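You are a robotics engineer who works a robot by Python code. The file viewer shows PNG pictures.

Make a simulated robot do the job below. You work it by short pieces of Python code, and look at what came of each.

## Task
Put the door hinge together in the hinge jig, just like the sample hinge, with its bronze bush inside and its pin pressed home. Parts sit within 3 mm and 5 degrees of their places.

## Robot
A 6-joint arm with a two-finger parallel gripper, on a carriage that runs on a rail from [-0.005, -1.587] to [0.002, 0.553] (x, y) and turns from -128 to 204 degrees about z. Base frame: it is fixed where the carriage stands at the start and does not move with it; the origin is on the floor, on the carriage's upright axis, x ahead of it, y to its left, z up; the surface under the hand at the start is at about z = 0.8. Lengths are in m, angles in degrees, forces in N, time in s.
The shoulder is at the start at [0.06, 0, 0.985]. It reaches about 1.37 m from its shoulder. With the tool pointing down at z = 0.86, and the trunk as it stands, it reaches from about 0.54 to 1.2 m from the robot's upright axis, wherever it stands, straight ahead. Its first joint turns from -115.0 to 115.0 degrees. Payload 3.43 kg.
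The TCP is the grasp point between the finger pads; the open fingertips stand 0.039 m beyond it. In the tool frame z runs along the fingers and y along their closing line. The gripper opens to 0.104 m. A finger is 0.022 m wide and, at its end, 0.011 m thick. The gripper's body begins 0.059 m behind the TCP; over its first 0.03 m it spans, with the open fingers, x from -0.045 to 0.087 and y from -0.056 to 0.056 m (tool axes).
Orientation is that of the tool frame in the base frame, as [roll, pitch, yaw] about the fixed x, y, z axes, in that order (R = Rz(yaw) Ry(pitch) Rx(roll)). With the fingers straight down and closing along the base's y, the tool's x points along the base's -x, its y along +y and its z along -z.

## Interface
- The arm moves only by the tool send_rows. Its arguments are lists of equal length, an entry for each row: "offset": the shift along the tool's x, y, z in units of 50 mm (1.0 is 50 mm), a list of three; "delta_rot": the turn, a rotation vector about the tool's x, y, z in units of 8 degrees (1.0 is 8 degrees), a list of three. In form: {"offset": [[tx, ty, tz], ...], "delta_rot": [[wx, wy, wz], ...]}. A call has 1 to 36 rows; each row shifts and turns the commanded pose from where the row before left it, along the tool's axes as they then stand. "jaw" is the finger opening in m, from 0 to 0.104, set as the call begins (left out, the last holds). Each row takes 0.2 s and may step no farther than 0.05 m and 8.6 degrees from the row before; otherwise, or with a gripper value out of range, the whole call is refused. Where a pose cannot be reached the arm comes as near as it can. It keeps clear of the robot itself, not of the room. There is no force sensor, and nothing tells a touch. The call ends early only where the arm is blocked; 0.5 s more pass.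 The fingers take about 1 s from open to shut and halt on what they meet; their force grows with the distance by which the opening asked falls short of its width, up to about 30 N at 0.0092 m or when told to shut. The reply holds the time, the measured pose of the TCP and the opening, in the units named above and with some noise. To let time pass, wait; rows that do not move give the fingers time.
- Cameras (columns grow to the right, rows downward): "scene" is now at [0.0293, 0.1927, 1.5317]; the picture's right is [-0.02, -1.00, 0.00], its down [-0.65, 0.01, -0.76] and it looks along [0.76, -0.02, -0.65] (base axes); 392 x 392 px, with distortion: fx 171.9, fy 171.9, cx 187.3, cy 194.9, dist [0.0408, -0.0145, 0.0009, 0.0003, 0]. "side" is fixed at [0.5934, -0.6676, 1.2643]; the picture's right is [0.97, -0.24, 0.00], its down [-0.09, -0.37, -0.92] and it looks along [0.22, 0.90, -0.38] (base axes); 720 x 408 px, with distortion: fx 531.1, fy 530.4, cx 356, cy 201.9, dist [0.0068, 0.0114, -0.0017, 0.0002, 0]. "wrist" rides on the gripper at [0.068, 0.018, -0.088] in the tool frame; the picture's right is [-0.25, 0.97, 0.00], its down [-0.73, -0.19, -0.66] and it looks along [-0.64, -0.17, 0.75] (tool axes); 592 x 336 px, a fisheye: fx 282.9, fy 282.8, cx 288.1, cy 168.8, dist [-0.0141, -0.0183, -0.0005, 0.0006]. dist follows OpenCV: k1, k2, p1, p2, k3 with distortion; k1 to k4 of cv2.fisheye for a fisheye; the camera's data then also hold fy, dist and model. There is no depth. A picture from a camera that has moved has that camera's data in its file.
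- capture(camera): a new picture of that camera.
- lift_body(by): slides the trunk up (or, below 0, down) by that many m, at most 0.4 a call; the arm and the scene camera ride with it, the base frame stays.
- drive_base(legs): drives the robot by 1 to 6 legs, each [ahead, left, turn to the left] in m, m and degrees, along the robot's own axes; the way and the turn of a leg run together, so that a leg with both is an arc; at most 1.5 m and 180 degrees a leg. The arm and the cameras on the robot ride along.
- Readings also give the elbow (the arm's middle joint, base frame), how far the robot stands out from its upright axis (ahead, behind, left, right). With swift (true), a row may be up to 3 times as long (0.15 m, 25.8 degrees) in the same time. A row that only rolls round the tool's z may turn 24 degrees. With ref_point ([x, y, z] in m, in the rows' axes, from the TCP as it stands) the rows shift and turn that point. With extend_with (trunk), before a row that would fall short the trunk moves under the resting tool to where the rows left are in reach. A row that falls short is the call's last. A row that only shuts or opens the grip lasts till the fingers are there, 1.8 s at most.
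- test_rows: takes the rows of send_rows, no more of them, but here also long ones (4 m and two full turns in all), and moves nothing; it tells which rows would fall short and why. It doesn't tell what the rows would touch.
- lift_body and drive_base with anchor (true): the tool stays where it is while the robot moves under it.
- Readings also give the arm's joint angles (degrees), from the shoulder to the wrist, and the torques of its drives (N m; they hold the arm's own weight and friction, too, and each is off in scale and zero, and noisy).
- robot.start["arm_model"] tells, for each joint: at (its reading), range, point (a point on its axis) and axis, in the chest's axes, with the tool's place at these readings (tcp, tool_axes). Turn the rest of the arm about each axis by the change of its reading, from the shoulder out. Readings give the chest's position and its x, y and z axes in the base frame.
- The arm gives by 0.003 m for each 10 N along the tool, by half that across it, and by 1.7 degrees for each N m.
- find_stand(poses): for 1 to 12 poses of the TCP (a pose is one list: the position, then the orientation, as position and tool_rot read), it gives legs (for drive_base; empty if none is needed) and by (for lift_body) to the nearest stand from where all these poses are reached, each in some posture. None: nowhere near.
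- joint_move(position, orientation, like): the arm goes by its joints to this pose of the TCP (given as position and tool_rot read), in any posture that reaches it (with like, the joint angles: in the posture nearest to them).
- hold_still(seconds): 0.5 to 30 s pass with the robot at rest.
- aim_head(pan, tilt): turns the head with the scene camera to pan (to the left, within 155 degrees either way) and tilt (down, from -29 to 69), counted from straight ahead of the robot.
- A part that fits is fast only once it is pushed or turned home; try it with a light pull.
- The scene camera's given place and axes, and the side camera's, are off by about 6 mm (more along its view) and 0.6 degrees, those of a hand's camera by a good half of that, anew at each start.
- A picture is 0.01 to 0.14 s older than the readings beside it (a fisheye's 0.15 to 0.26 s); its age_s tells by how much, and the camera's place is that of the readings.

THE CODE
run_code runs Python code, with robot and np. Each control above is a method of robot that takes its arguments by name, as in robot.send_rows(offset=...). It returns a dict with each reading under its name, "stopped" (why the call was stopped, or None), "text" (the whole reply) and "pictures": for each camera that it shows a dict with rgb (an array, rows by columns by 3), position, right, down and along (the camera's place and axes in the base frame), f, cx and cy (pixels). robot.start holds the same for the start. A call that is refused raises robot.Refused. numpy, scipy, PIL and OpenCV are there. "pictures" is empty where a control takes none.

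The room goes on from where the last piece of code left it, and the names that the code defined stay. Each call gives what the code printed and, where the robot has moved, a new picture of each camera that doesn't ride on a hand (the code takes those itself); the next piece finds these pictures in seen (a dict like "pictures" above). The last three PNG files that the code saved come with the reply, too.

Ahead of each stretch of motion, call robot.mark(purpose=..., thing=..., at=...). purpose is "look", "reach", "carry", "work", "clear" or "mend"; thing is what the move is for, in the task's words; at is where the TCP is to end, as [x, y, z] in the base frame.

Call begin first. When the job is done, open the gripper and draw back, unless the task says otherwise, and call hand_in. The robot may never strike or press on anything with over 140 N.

Request:
begin()

```text
The code runs in /workdir/runs/start0.
clock: 0.0
position: [0.7349, 0.0937, 1.1268]
tool_rot: [-180.0, 0.0, -180.0]
width: 0.1039
joint angles: [-7.9, 22.2, 0.0, 108.8, 0.0, 49.1, 7.9]
joint torques: [-5.22, -40.76, 0.37, -11.94, 0.28, -0.25, 0.41]
elbow: [0.3601, 0.0427, 1.6083]
trunk travel left (down, up): [-0.6, 0.39]
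robot x, y, heading: [0.0026, 0.0004, 0.3]
stands out: [0.798, 0.279, 0.783, 1.818]
chest position: [-0.0002, -0.0004, 0.9863]
chest axes: [[1.0, 0.0, 0.0], [0.0, 1.0, 0.0], [0.0, 0.0, 1.0]]
head pan, tilt: [-1.3, 40.3]
at 0 s; pictures: scene, side
```

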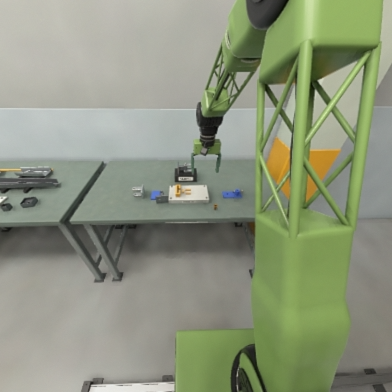

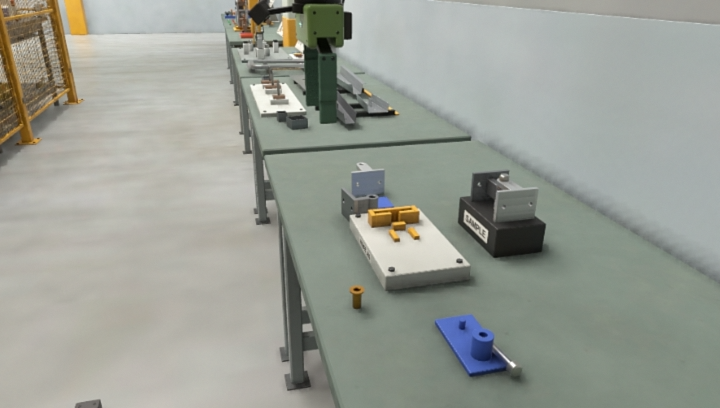

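```python
from PIL import Image
import cv2, pprint
print(robot.start.keys())
for k,v in robot.start.items():
    if k not in('pictures','text'): print(k,v)
for c,p in robot.start['pictures'].items():
    print(c,{k:(v if k!='rgb' else v.shape) for k,v in p.items()})
def up(p,box,s,name):
    im=Image.fromarray(p['rgb']).crop(box)
    im=im.resize((im.width*s,im.height*s),Image.BICUBIC); im.save(name)
up(robot.start['pictures']['side'],(320,140,560,400),4,'a.png')
up(robot.start['pictures']['scene'],(120,150,260,225),8,'b.png')
w=robot.capture(camera='wrist')
print(w.keys()); p=w['pictures']['wrist']; print({k:(v if k!='rgb' else v.shape) for k,v in p.items()})
up(p,(0,0,592,336),2,'c.png')
W0=p
```

```text
dict_keys(['stopped', 'text', 'clock', 'position', 'tool_rot', 'width', 'joint angles', 'joint torques', 'elbow', 'trunk travel left (down, up)', 'robot x, y, heading', 'stands out', 'chest position', 'chest axes', 'head pan, tilt', 'pictures', 'arm_model'])
stopped None
clock 0.0
position [0.7349, 0.0937, 1.1268]
tool_rot [-180.0, 0.0, -180.0]
width 0.1039
joint angles [-7.9, 22.2, 0.0, 108.8, 0.0, 49.1, 7.9]
joint torques [-5.22, -40.76, 0.37, -11.94, 0.28, -0.25, 0.41]
elbow [0.3601, 0.0427, 1.6083]
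trunk travel left (down, up) [-0.6, 0.39]
robot x, y, heading [0.0026, 0.0004, 0.3]
stands out [0.798, 0.279, 0.783, 1.818]
chest position [-0.0002, -0.0004, 0.9863]
chest axes [[1.0, 0.0, 0.0], [0.0, 1.0, 0.0], [0.0, 0.0, 1.0]]
head pan, tilt [-1.3, 40.3]
arm_model {'at': [-7.93, 22.15, 0.0, 108.77, 0.0, 49.08, 7.93], 'range': [[-112.0, 112.0], [-18.0, 155.0], [0.0, 0.0], [2.0, 147.0], [-164.0, 164.0], [-115.0, 115.0], [-172.0, 172.0]], 'point': [[0.06, 0.0, -0.1], [0.06, 0.0, 0.0], [0.1373, 0.0108, 0.1917], [0.3603, 0.0418, 0.6216], [0.5005, 0.0614, 0.5602], [0.7346, 0.094, 0.3553], [0.7346, 0.094, 0.2853]], 'axis': [[0.0, 0.0, -1.0], [-0.138, 0.9904, 0.0], [0.0, 0.0, 0.0], [-0.138, 0.9904, 0.0], [0.7484, 0.1042, -0.6551], [-0.138, 0.9904, 0.0], [-0.0001, -0.0001, -1.0]], 'slides': [False, False, False, False, False, False, False], 'tcp': [0.7346, 0.094, 0.1408], 'tool_axes': [[-1.0, -0.0001, 0.0001], [-0.0001, 1.0, -0.0001], [-0.0001, -0.0001, -1.0]]}
scene {'position': array([0.0293, 0.1927, 1.5317]), 'right': array([-0.0225, -0.9997,  0.    ]), 'down': array([-0.6472,  0.0146, -0.7621]), 'along': array([ 0.762 , -0.0172, -0.6474]), 'f': 171.9, 'cx': 187.3, 'cy': 194.9, 'fy': 171.9, 'dist': array([ 0.0408, -0.0145,  0.0009,  0.0003,  0.    ]), 'model': 'radial', 'age_s': 0.117, 'rgb': (392, 392, 3)}
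wrist {'position': array([0.6672, 0.1113, 1.2135]), 'right': array([0.2524, 0.9676, 0.001 ]), 'down': array([ 0.7295, -0.191 ,  0.6568]), 'along': array([ 0.6357, -0.165 , -0.7541]), 'f': 282.9, 'cx': 288.1, 'cy': 168.8, 'fy': 282.8, 'dist': array([-0.0141, -0.0183, -0.0005,  0.0006]), 'model': 'fisheye', 'age_s': 0.213, 'rgb': (336, 592, 3)}
side {'position': array([ 0.5934, -0.6676,  1.2643]), 'right': array([ 0.9703, -0.2418,  0.    ]), 'down': array([-0.0924, -0.3709, -0.9241]), 'along': array([ 0.2234,  0.8966, -0.3823]), 'f': 531.1, 'cx': 356.0, 'cy': 201.9, 'fy': 530.4, 'dist': array([ 0.0068,  0.0114, -0.0017,  0.0002,  0.    ]), 'model': 'radial', 'age_s': 0.133, 'rgb': (408, 720, 3)}
dict_keys(['stopped', 'text', 'taken', 'pictures'])
{'position': array([0.6672, 0.1113, 1.2135]), 'right': array([0.2524, 0.9676, 0.001 ]), 'down': array([ 0.7295, -0.191 ,  0.6568]), 'along': array([ 0.6357, -0.165 , -0.7541]), 'f': 282.9, 'cx': 288.1, 'cy': 168.8, 'fy': 282.8, 'dist': array([-0.0141, -0.0183, -0.0005,  0.0006]), 'model': 'fisheye', 'age_s': 0.213, 'rgb': (336, 592, 3)}
at 0 s; pictures: a.png, b.png, c.png
```

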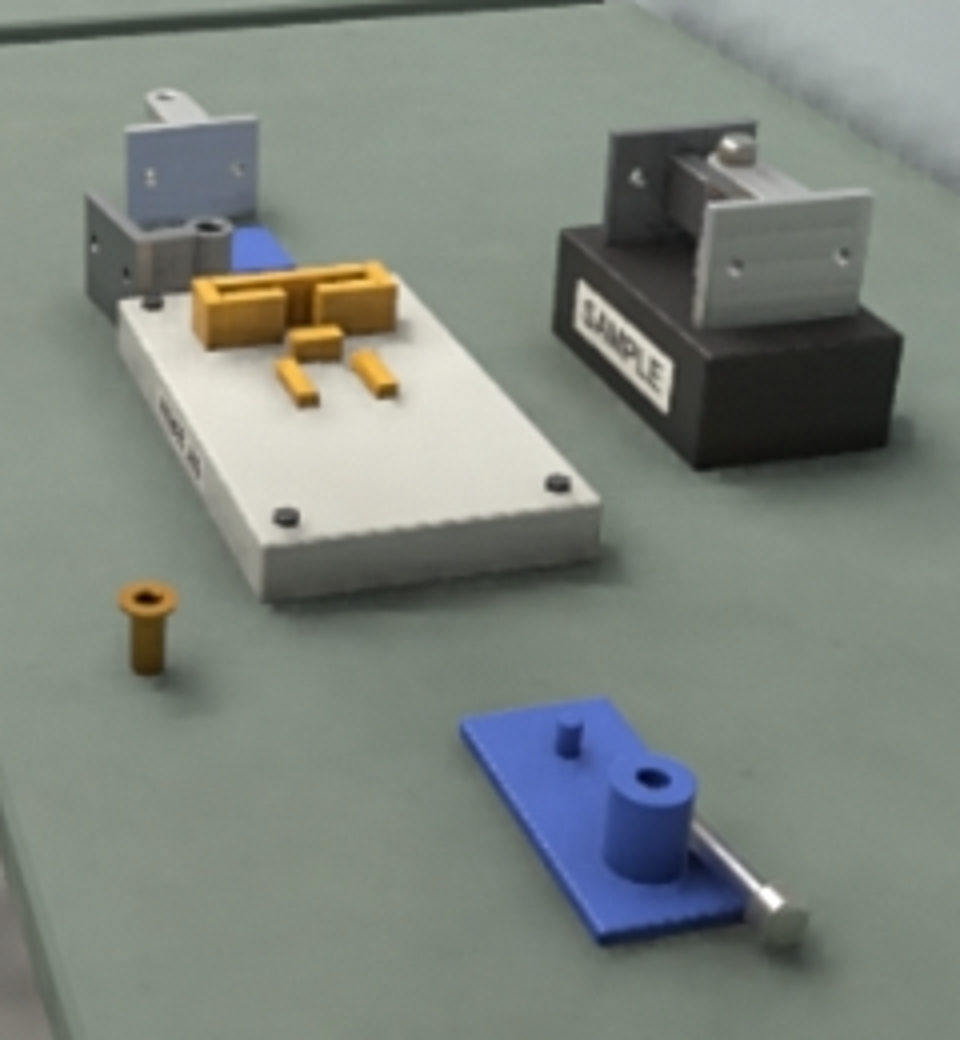

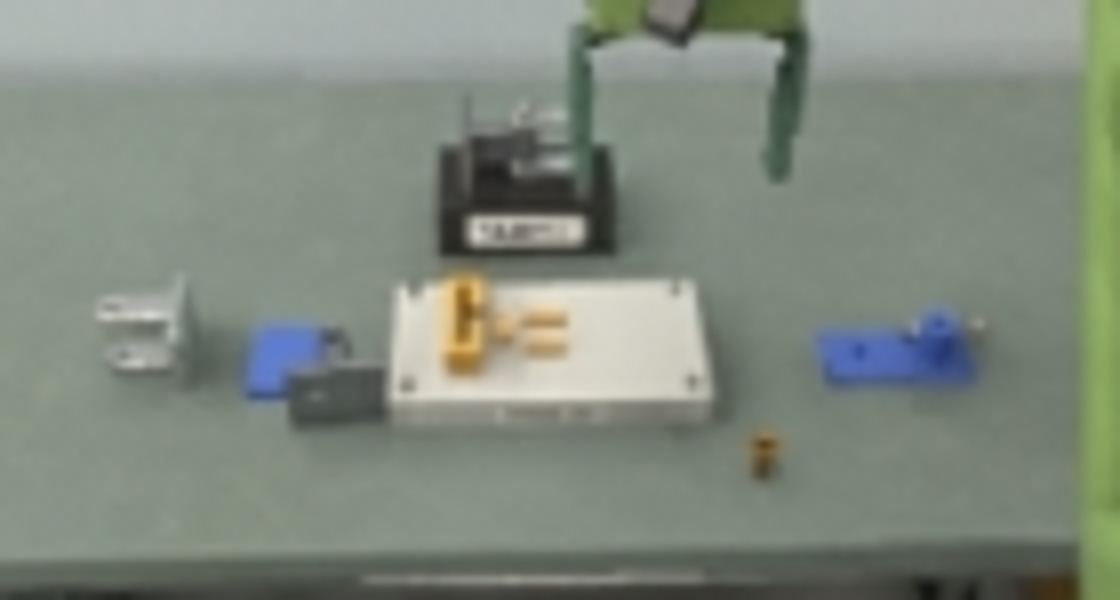

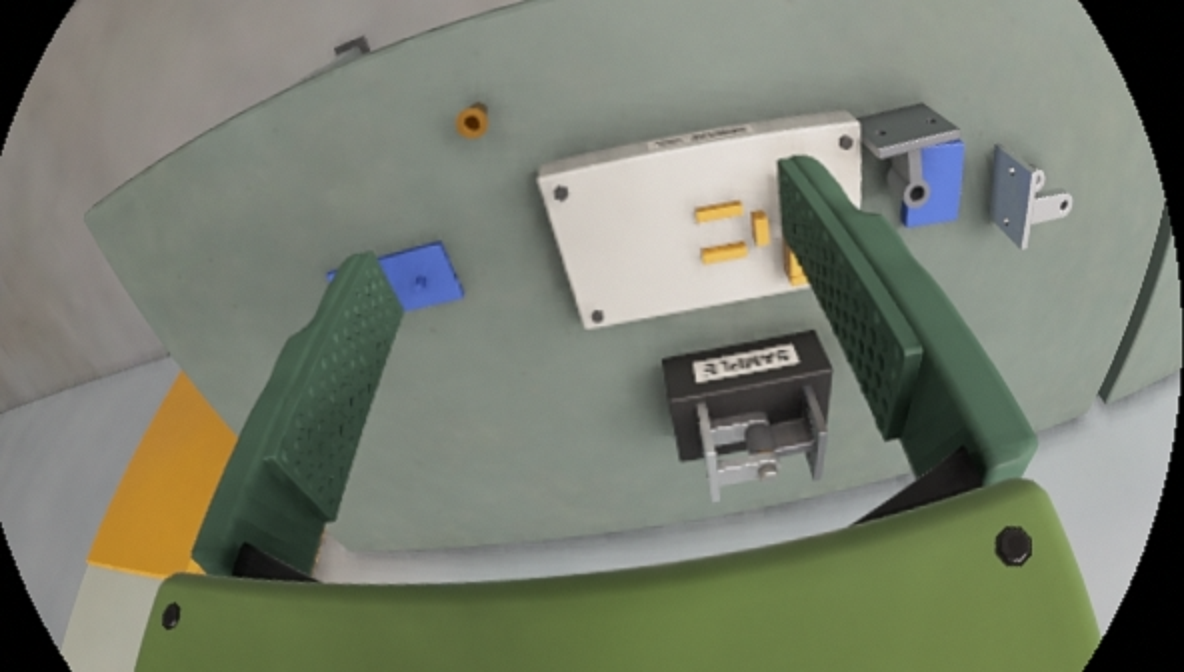

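```python
from scipy.spatial.transform import Rotation as Rot
from scipy.optimize import least_squares
def cap(cam,n=6):
    ps=[robot.capture(camera=cam)['pictures'][cam] for i in range(n)]
    p=dict(ps[-1]); p['rgb']=np.clip(np.mean([q['rgb'].astype(float) for q in ps],0)+.5,0,255).astype(np.uint8)
    for k in('position','right','down','along'): p[k]=np.mean([q[k] for q in ps],0)
    return p
def camR(p):
    M=np.array([p['right'],p['down'],p['along']]).T
    u,s,vt=np.linalg.svd(M); return u@vt
def proj(p,X):
    X=np.atleast_2d(np.array(X,float)); c=(X-p['position'])@camR(p)
    d=p['dist']
    if p['model']=='fisheye':
        r=np.hypot(c[:,0],c[:,1]); th=np.arctan2(r,c[:,2])
        td=th*(1+d[0]*th**2+d[1]*th**4+d[2]*th**6+d[3]*th**8)
        x=c[:,0]/np.maximum(r,1e-12)*td; y=c[:,1]/np.maximum(r,1e-12)*td
    else:
        a=c[:,0]/c[:,2]; b=c[:,1]/c[:,2]; r2=a*a+b*b
        k=1+d[0]*r2+d[1]*r2**2+d[4]*r2**3
        x=a*k+2*d[2]*a*b+d[3]*(r2+2*a*a); y=b*k+d[2]*(r2+2*b*b)+2*d[3]*a*b
    return np.c_[p['f']*x+p['cx'],p['fy']*y+p['cy']]
def ray(p,uv):
    K=np.array([[p['f'],0,p['cx']],[0,p['fy'],p['cy']],[0,0,1.]]); d=np.array(p['dist'],float)
    if p['model']=='fisheye':
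        x=(uv[0]-p['cx'])/p['f']; y=(uv[1]-p['cy'])/p['fy']; td=np.hypot(x,y); th=td
        for i in range(30):
            th=td/(1+d[0]*th**2+d[1]*th**4+d[2]*th**6+d[3]*th**8)
        v=np.array([x/td*np.sin(th),y/td*np.sin(th),np.cos(th)])
    else:
        a=cv2.undistortPoints(np.array([[uv]],float),K,d)[0,0]; v=np.array([a[0],a[1],1]); v/=np.linalg.norm(v)
    return camR(p)@v
def onz(p,uv,z):
    r=ray(p,uv); return p['position']+r*(z-p['position'][2])/r[2]
def tri(obs):
    A=np.zeros((3,3));b=np.zeros(3)
    for p,uv in obs:
        r=ray(p,uv); M=np.eye(3)-np.outer(r,r); A+=M; b+=M@p['position']
    X=np.linalg.solve(A,b)
    return X,[np.round(proj(p,X)[0]-uv,1) for p,uv in obs]
from PIL import ImageDraw
def zoom(p,box,s,name=None,pts=None,gam=1.0,grid=10,lines=None):
    a=p['rgb'].astype(float)/255; a=(a**gam*255).astype(np.uint8)
    im=Image.fromarray(a).crop(box); im=im.resize((im.width*s,im.height*s),Image.LANCZOS)
    d=ImageDraw.Draw(im)
    f=lambda u,v:((u-box[0]+.5)*s,(v-box[1]+.5)*s)
    if grid:
        for u in range((box[0]//grid+1)*grid,box[2],grid):
            x=f(u,0)[0]; d.line([x,0,x,7],fill=(255,0,0)); d.text((x-8,8),str(u),fill=(255,0,0))
        for v in range((box[1]//grid+1)*grid,box[3],grid):
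            y=f(0,v)[1]; d.line([0,y,7,y],fill=(255,0,0)); d.text((9,y-5),str(v),fill=(255,0,0))
    if pts is not None:
        for u,v in proj(p,pts):
            x,y=f(u,v); d.ellipse([x-2,y-2,x+2,y+2],fill=(255,0,0))
    if lines is not None:
        for L in lines:
            uv=proj(p,L); d.line([f(*q) for q in uv],fill=(255,0,0),width=1)
    if name: im.save(name)
    return im
S0=cap('side',10); C0=cap('scene',10); W0=cap('wrist',10)
zoom(S0,(450,160,560,265),10,'a.png',gam=.7)
zoom(S0,(335,150,435,255),10,'b.png',gam=.8)
zoom(W0,(320,155,430,260),10,'c.png',gam=.8)
```

```text
at 0 s; pictures: a.png, b.png, c.png
```

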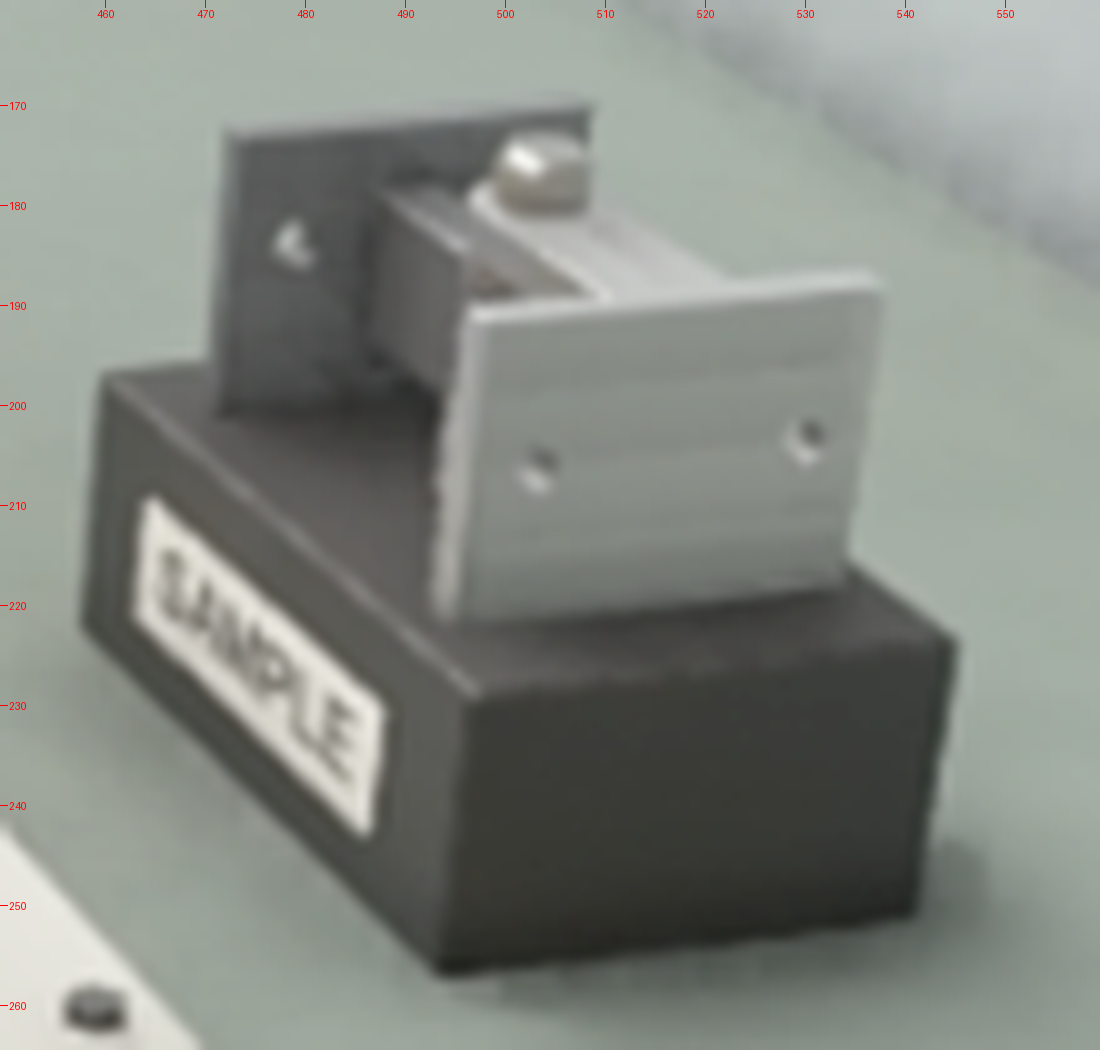

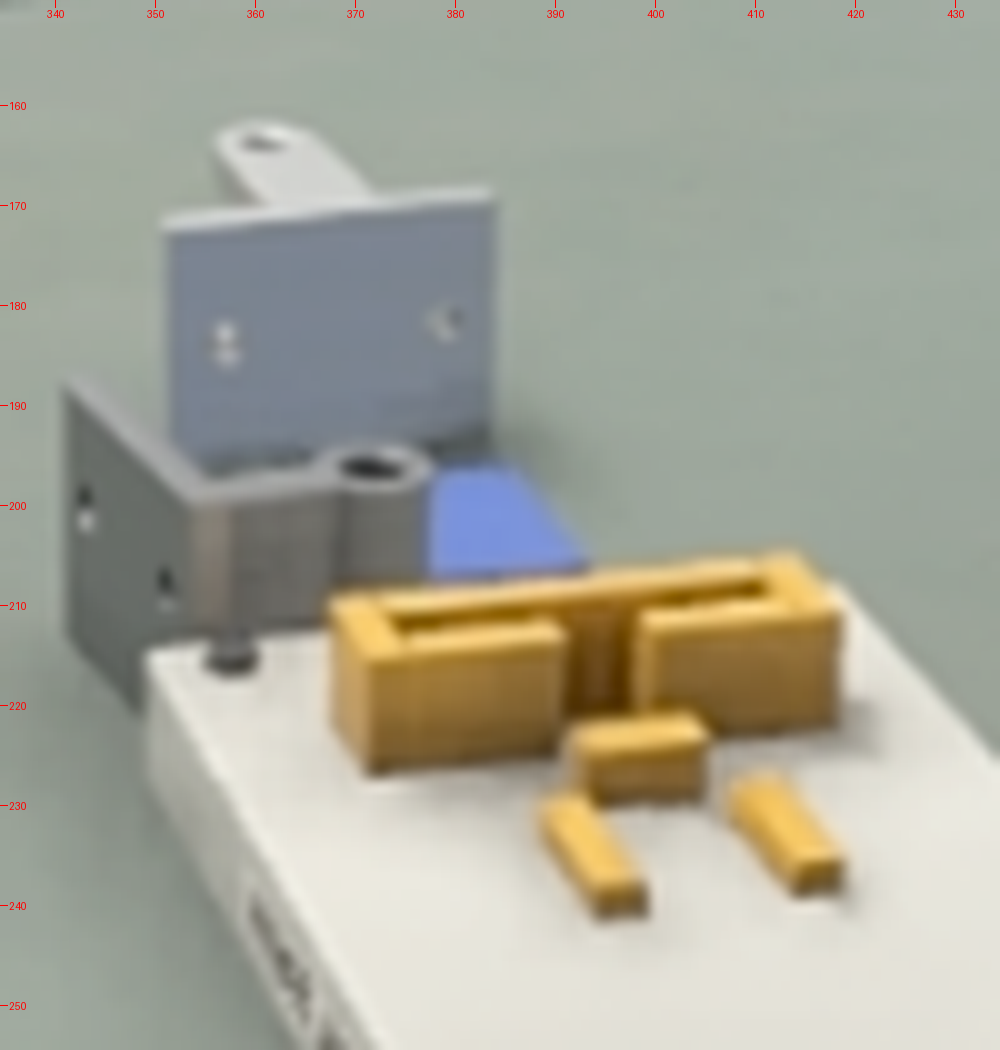

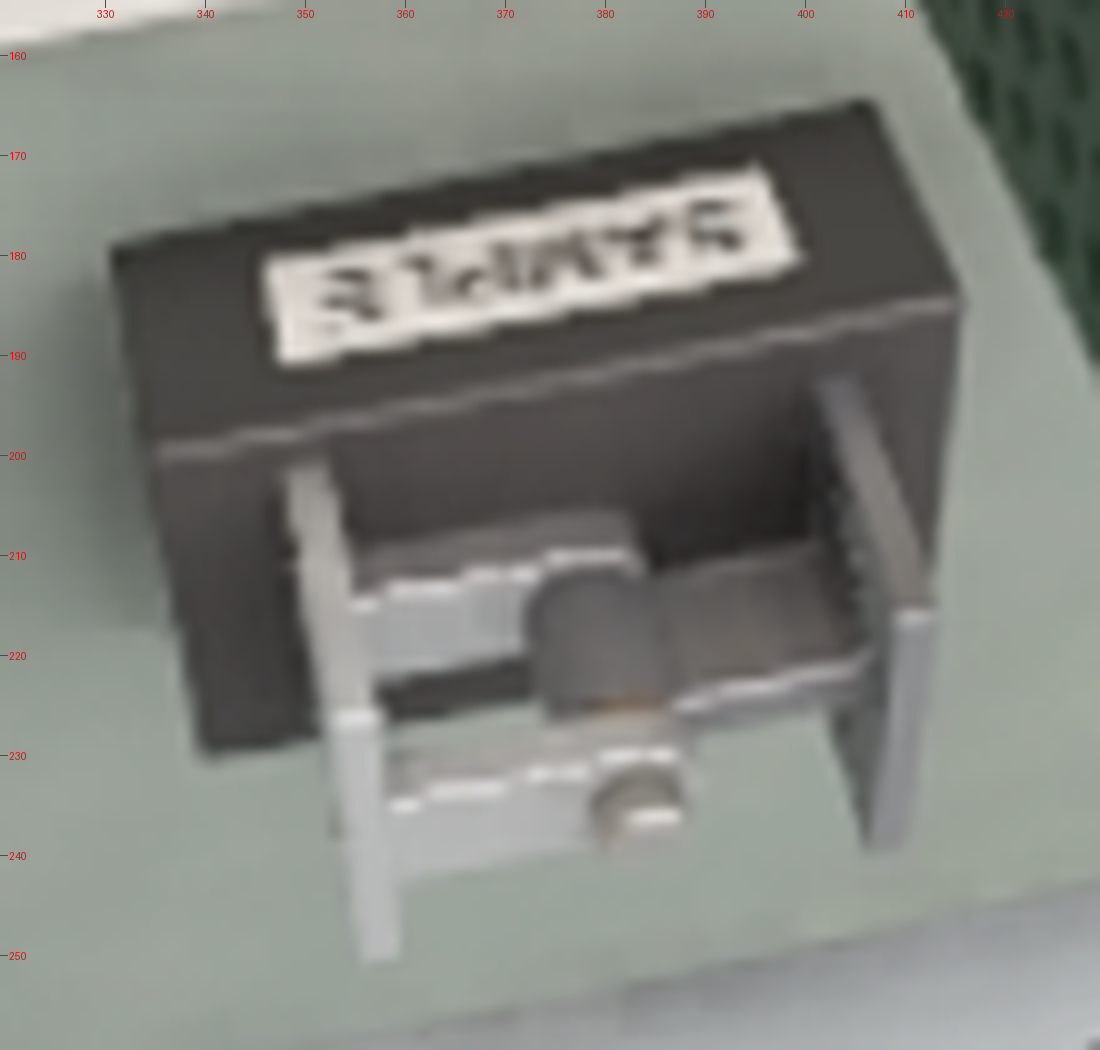

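```python
zoom(S0,(425,300,535,390),10,'a.png',gam=.8)
zoom(W0,(420,40,550,135),9,'b.png',gam=.8)
zoom(W0,(150,40,420,175),4,'c.png',gam=.9)
```

```text
at 0 s; pictures: a.png, b.png, c.png
```

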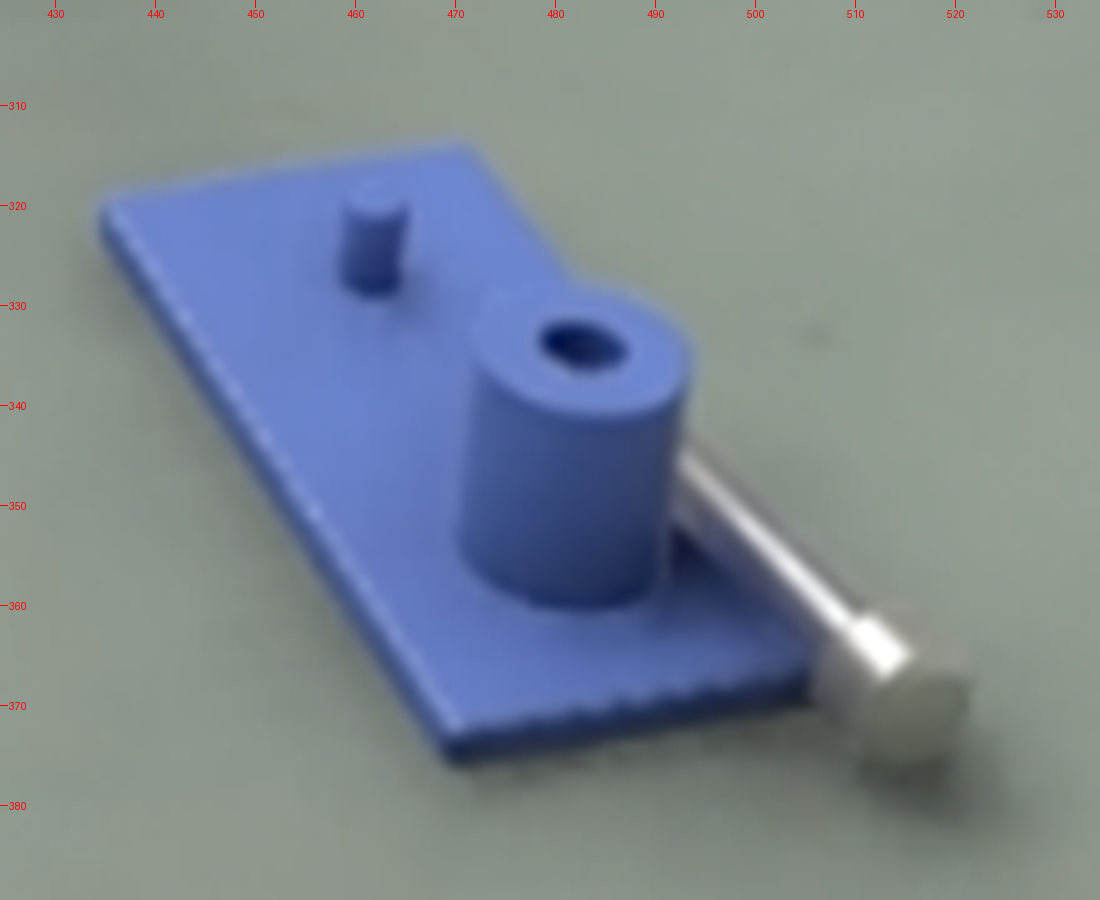

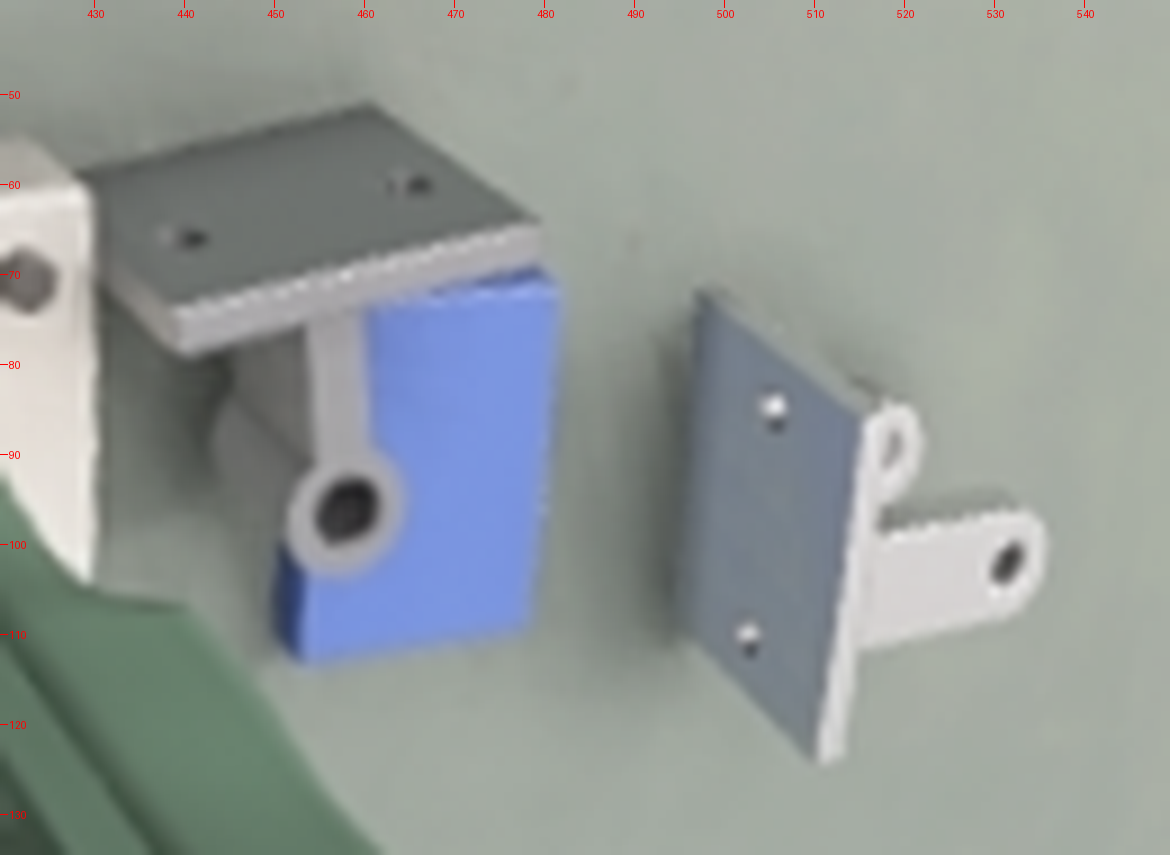

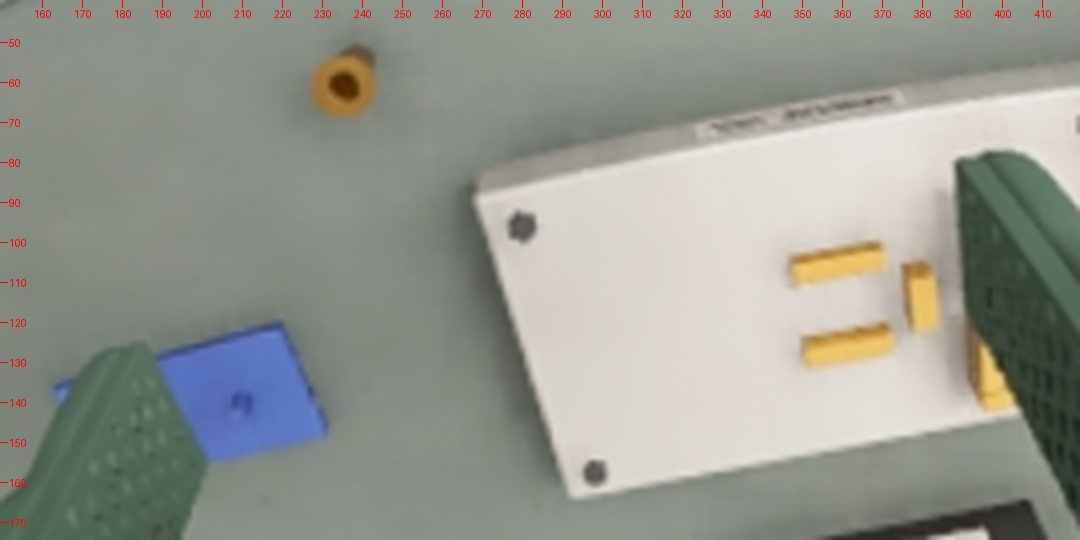

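```python
zoom(S0,(340,195,480,315),8,'a.png',gam=1.0)
zoom(C0,(125,160,250,215),10,'b.png',gam=.9)
F={
'bolt_mp':[(S0,(357.5,215.3)),(W0,(422.5,70.7))],
'bolt_mm':[(S0,(391.3,268.5)),(W0,(280,96))],
'bolt_pm':[(S0,(459,259.7)),(W0,(298,157.7))],
'bush_top':[(S0,(356.7,289.3)),(W0,(235.5,61))],
'barrel_top':[(S0,(371.7,196.3)),(W0,(458,96.2))],
'lug_hole':[(S0,(360.5,163.8)),(W0,(531.5,102.2))],
'L_top1':[(S0,(351,172)),(W0,(515.3,86))],
'L_top2':[(S0,(383.8,169.3)),(W0,(510.3,123.8))],
'L_hole1':[(S0,(357,184)),(W0,(505.5,85.4))],
'L_hole2':[(S0,(379,181.7)),(W0,(502.7,110.6))],
'D_top_p':[(S0,(340.7,188)),(W0,(479.3,64))],
'D_top_m':[(S0,(353.3,199.6)),(W0,(438.7,74))],
'D_hole_p':[(S0,(343,200.3)),(W0,(465,60.2))],
'D_hole_m':[(S0,(351,208.3)),(W0,(440,66))],
'peg':[(S0,(462,319.5)),(W0,(209.3,141.7))],
'blue1':[(S0,(434.5,320)),(W0,(219.5,121))],
'blue2':[(S0,(471.5,314)),(W0,(231,148.5))],
'samp_pin':[(S0,(503.7,174.8)),(W0,(383.3,236.5))],
'samp_L1':[(S0,(496.7,191.5)),(W0,(352.7,226))],
'samp_L2':[(S0,(537.8,188)),(W0,(355.7,250.7))],
'samp_box1':[(S0,(497.3,228.8)),(W0,(335,200))],
'samp_box2':[(S0,(459.7,197)),(W0,(415.5,184))],
'samp_box_b':[(S0,(493.5,257)),(W0,(330.5,179))],
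}
for k,o in F.items():
    X,r=tri(o); print(k,X.round(4),r)
```

```text
bolt_mp [0.8378 0.2722 0.8374] [array([ 3.5, -1.8]), array([-0.8, -5.1])]
bolt_mm [0.838  0.0537 0.8358] [array([ 3.3, -1.8]), array([-0.8, -4.1])]
bolt_pm [0.9556 0.0525 0.8383] [array([ 2.9, -2.3]), array([-0.7, -3.6])]
bush_top [0.7685 0.0081 0.8332] [array([ 3.6, -1.3]), array([-0.9, -3.9])]
barrel_top [0.8827 0.3298 0.8524] [array([ 3.1, -2. ]), array([-0.8, -4.9])]
lug_hole [0.9018 0.4954 0.8707] [array([ 3.1, -2.3]), array([-0.9, -5.1])]
L_top1 [0.866  0.4434 0.8697] [array([ 3.2, -2. ]), array([-0.8, -5.1])]
L_top2 [0.9438 0.4469 0.8694] [array([ 2.7, -2.4]), array([-0.9, -4.6])]
L_hole1 [0.8813 0.4467 0.8381] [array([ 3.3, -2. ]), array([-0.8, -5. ])]
L_hole2 [0.9335 0.447  0.8397] [array([ 3. , -2.3]), array([-0.9, -4.7])]
D_top_p [0.824  0.3615 0.8641] [array([ 3.5, -1.7]), array([-0.8, -5.4])]
D_top_m [0.8324 0.2858 0.8666] [array([ 3.4, -1.8]), array([-0.9, -5.3])]
D_hole_p [0.8261 0.3485 0.8408] [array([ 3.6, -1.7]), array([-0.8, -5.3])]
D_hole_m [0.8316 0.3011 0.8413] [array([ 3.5, -1.7]), array([-0.8, -5.2])]
peg [ 0.8963 -0.0895  0.8232] [array([ 2.5, -1.6]), array([-0.5, -2.4])]
blue1 [ 0.8682 -0.0615  0.8087] [array([ 3.4, -1.9]), array([-0.7, -3.3])]
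blue2 [ 0.9263 -0.0625  0.811 ] [array([ 3.3, -2.3]), array([-0.6, -3.3])]
samp_pin [1.0893 0.1731 0.9363] [array([ 1.5, -2.2]), array([-0.5, -2.7])]
samp_L1 [1.0503 0.1219 0.9271] [array([ 2.2, -2.9]), array([-0.7, -3.7])]
samp_L2 [1.1309 0.1213 0.927 ] [array([ 2.1, -3.2]), array([-0.6, -3.5])]
samp_box1 [1.0472 0.0993 0.8645] [array([ 2.5, -2.7]), array([-0.6, -3.5])]
samp_box2 [1.0441 0.2515 0.8669] [array([ 2.4, -2.7]), array([-0.8, -3.9])]
samp_box_b [1.0455 0.0973 0.8092] [array([ 2.8, -2.7]), array([-0.6, -3.5])]
at 0 s; pictures: a.png, b.png
```

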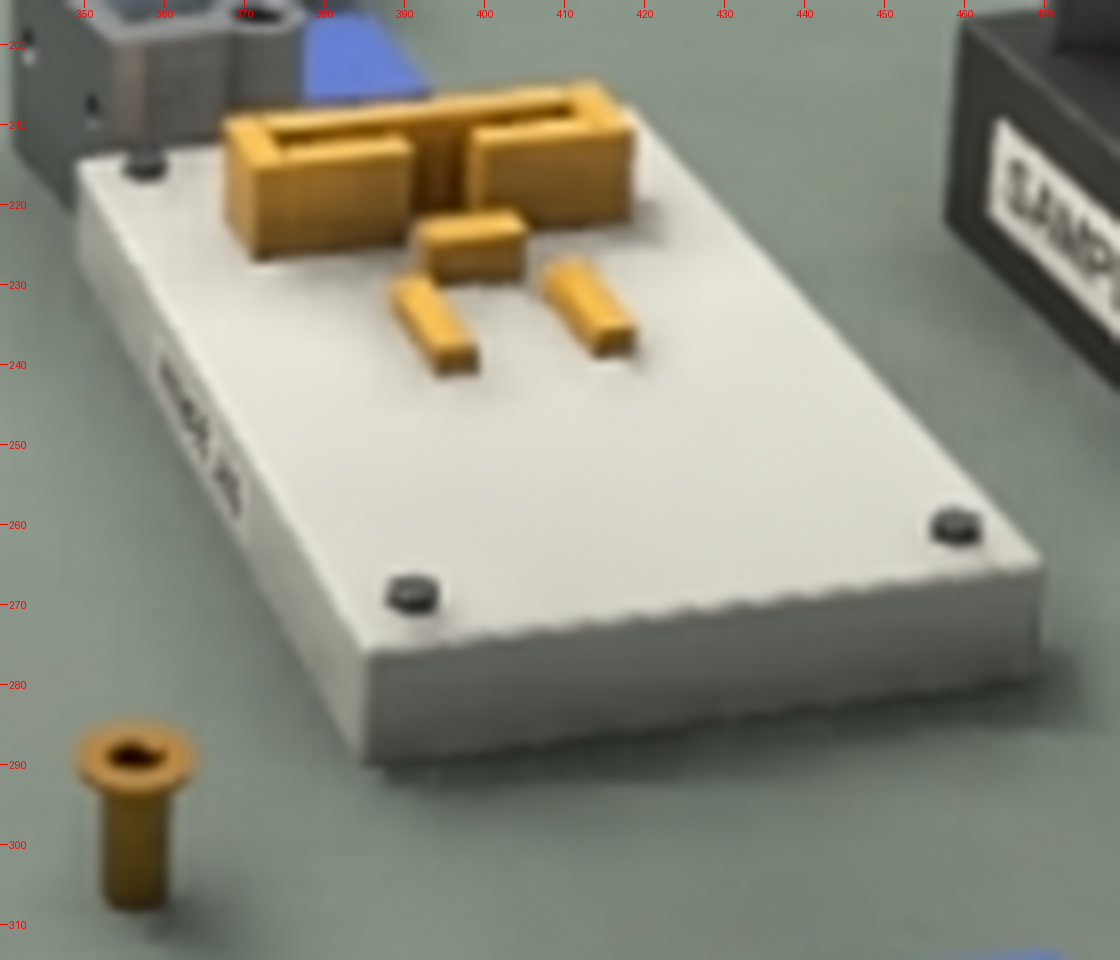

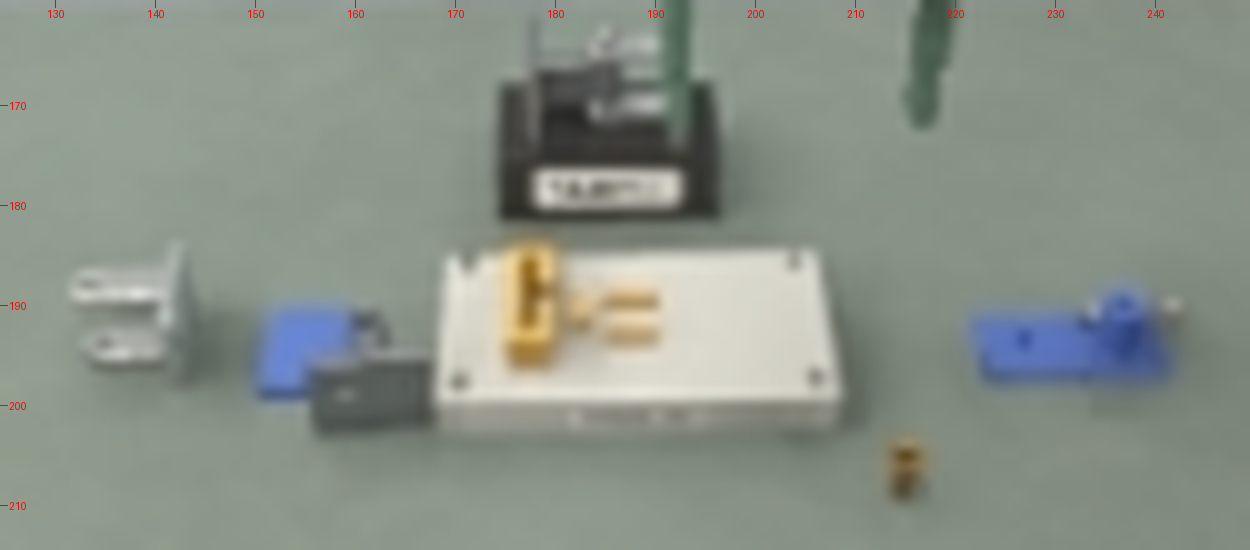

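```python
def Rm(rpy): return Rot.from_euler('xyz',rpy,degrees=True).as_matrix()
cur=dict(robot.start)
def finger_lines(pos,R,w,tip=0.039):
    L=[]
    for s in(-1,1):
        y0=s*w/2;y1=s*(w/2+.011)
        q=np.array([[-.011,y0,tip],[.011,y0,tip],[.011,y1,tip],[-.011,y1,tip],[-.011,y0,tip]])
        L.append(pos+q@R.T)
        for x in(-.011,.011):
            L.append(pos+np.array([[x,y0,z] for z in np.linspace(tip,-.04,8)])@R.T)
    return L
FL=finger_lines(np.array(cur['position']),Rm(cur['tool_rot']),.1039)
zoom(S0,(280,20,370,135),9,'a.png',gam=.7,lines=FL)
zoom(C0,(180,135,235,180),20,'b.png',gam=.8,lines=FL)
zoom(W0,(80,60,530,310),3,'c.png',gam=.8,lines=FL,grid=20)
```

```text
at 0 s; pictures: a.png, b.png, c.png
```

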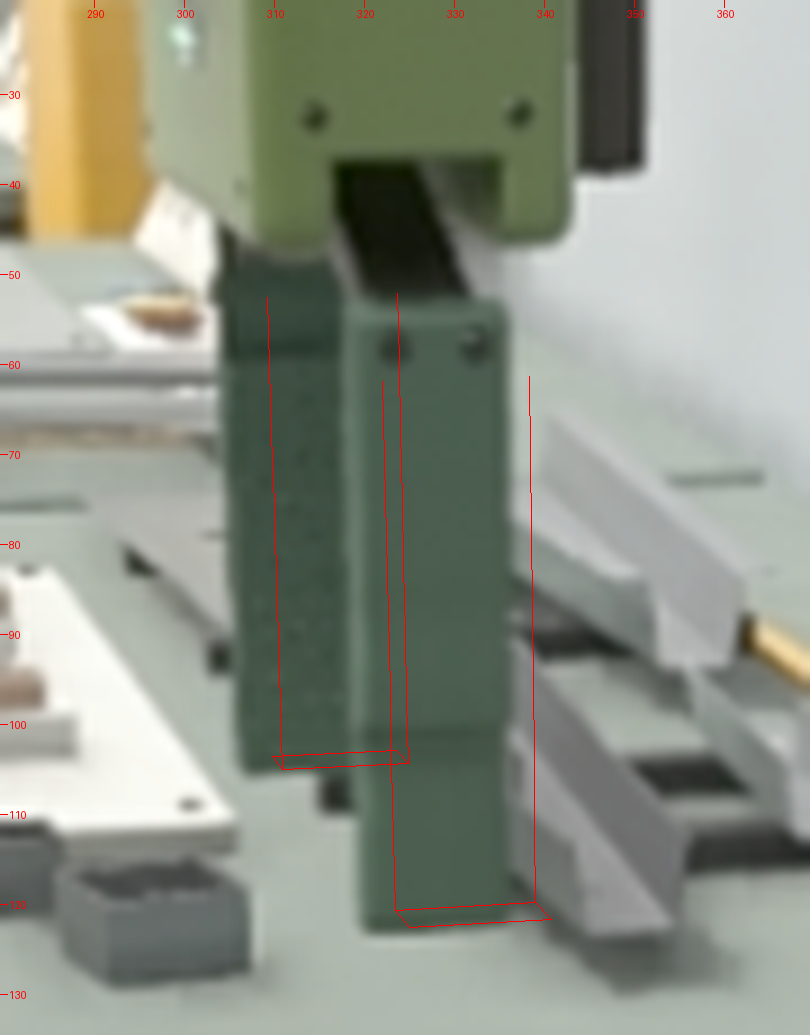

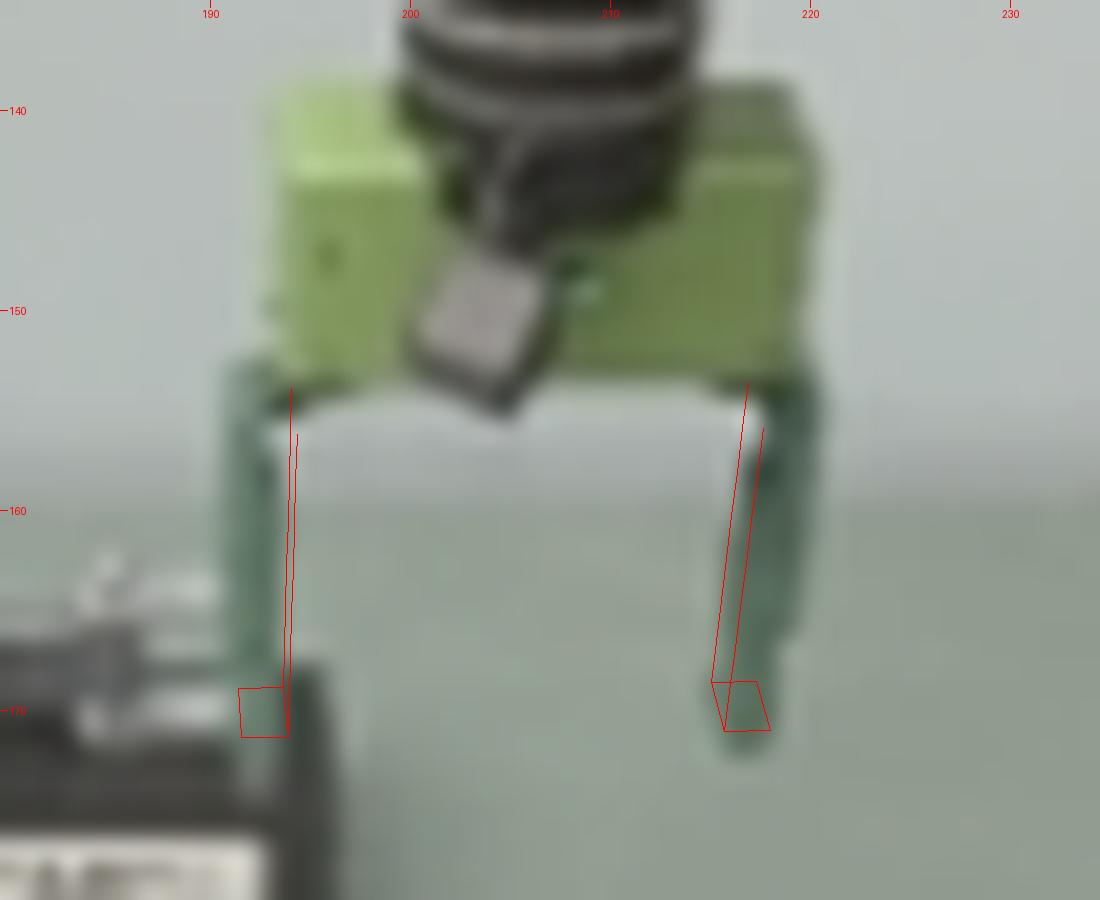

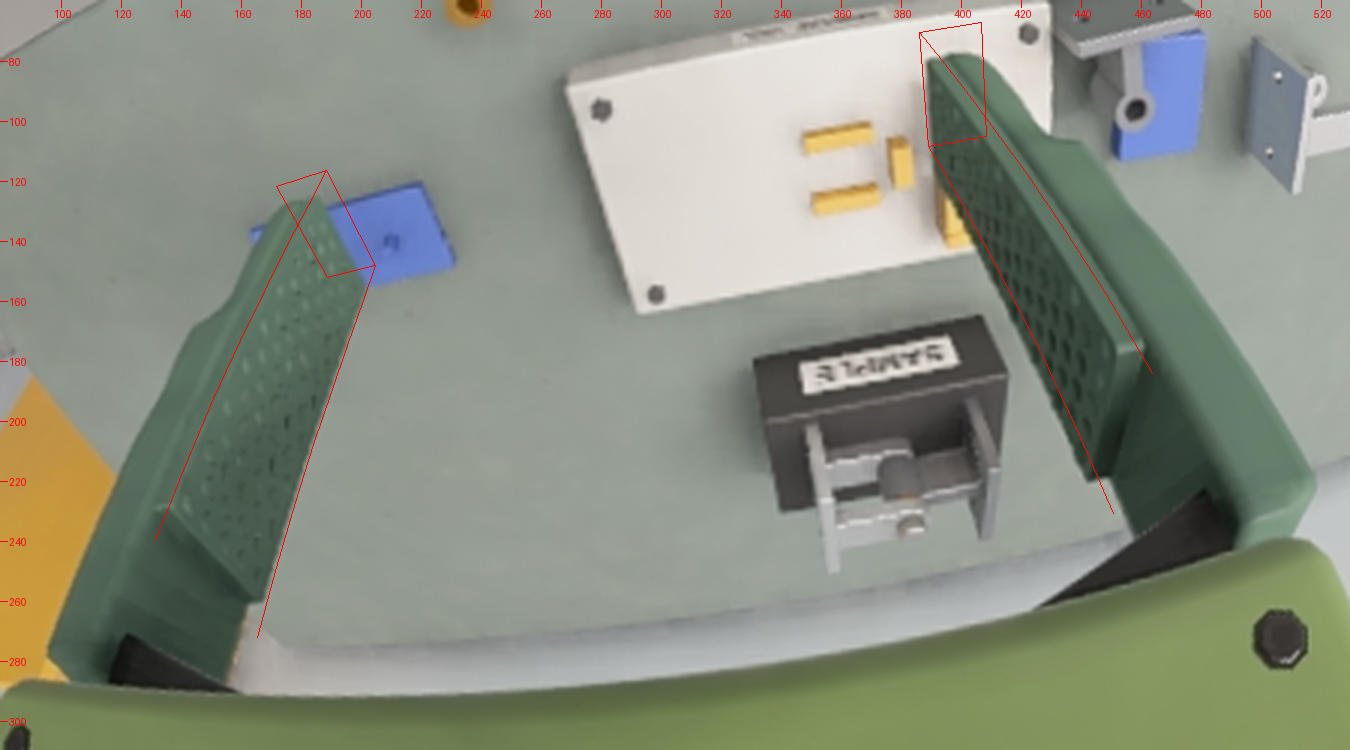

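```python
zoom(W0,(120,115,220,275),7,'a.png',gam=.7)
zoom(W0,(375,65,475,230),7,'b.png',gam=.7)
zoom(S0,(295,40,345,130),12,'c.png',gam=.55)
```

```text
at 0 s; pictures: a.png, b.png, c.png
```

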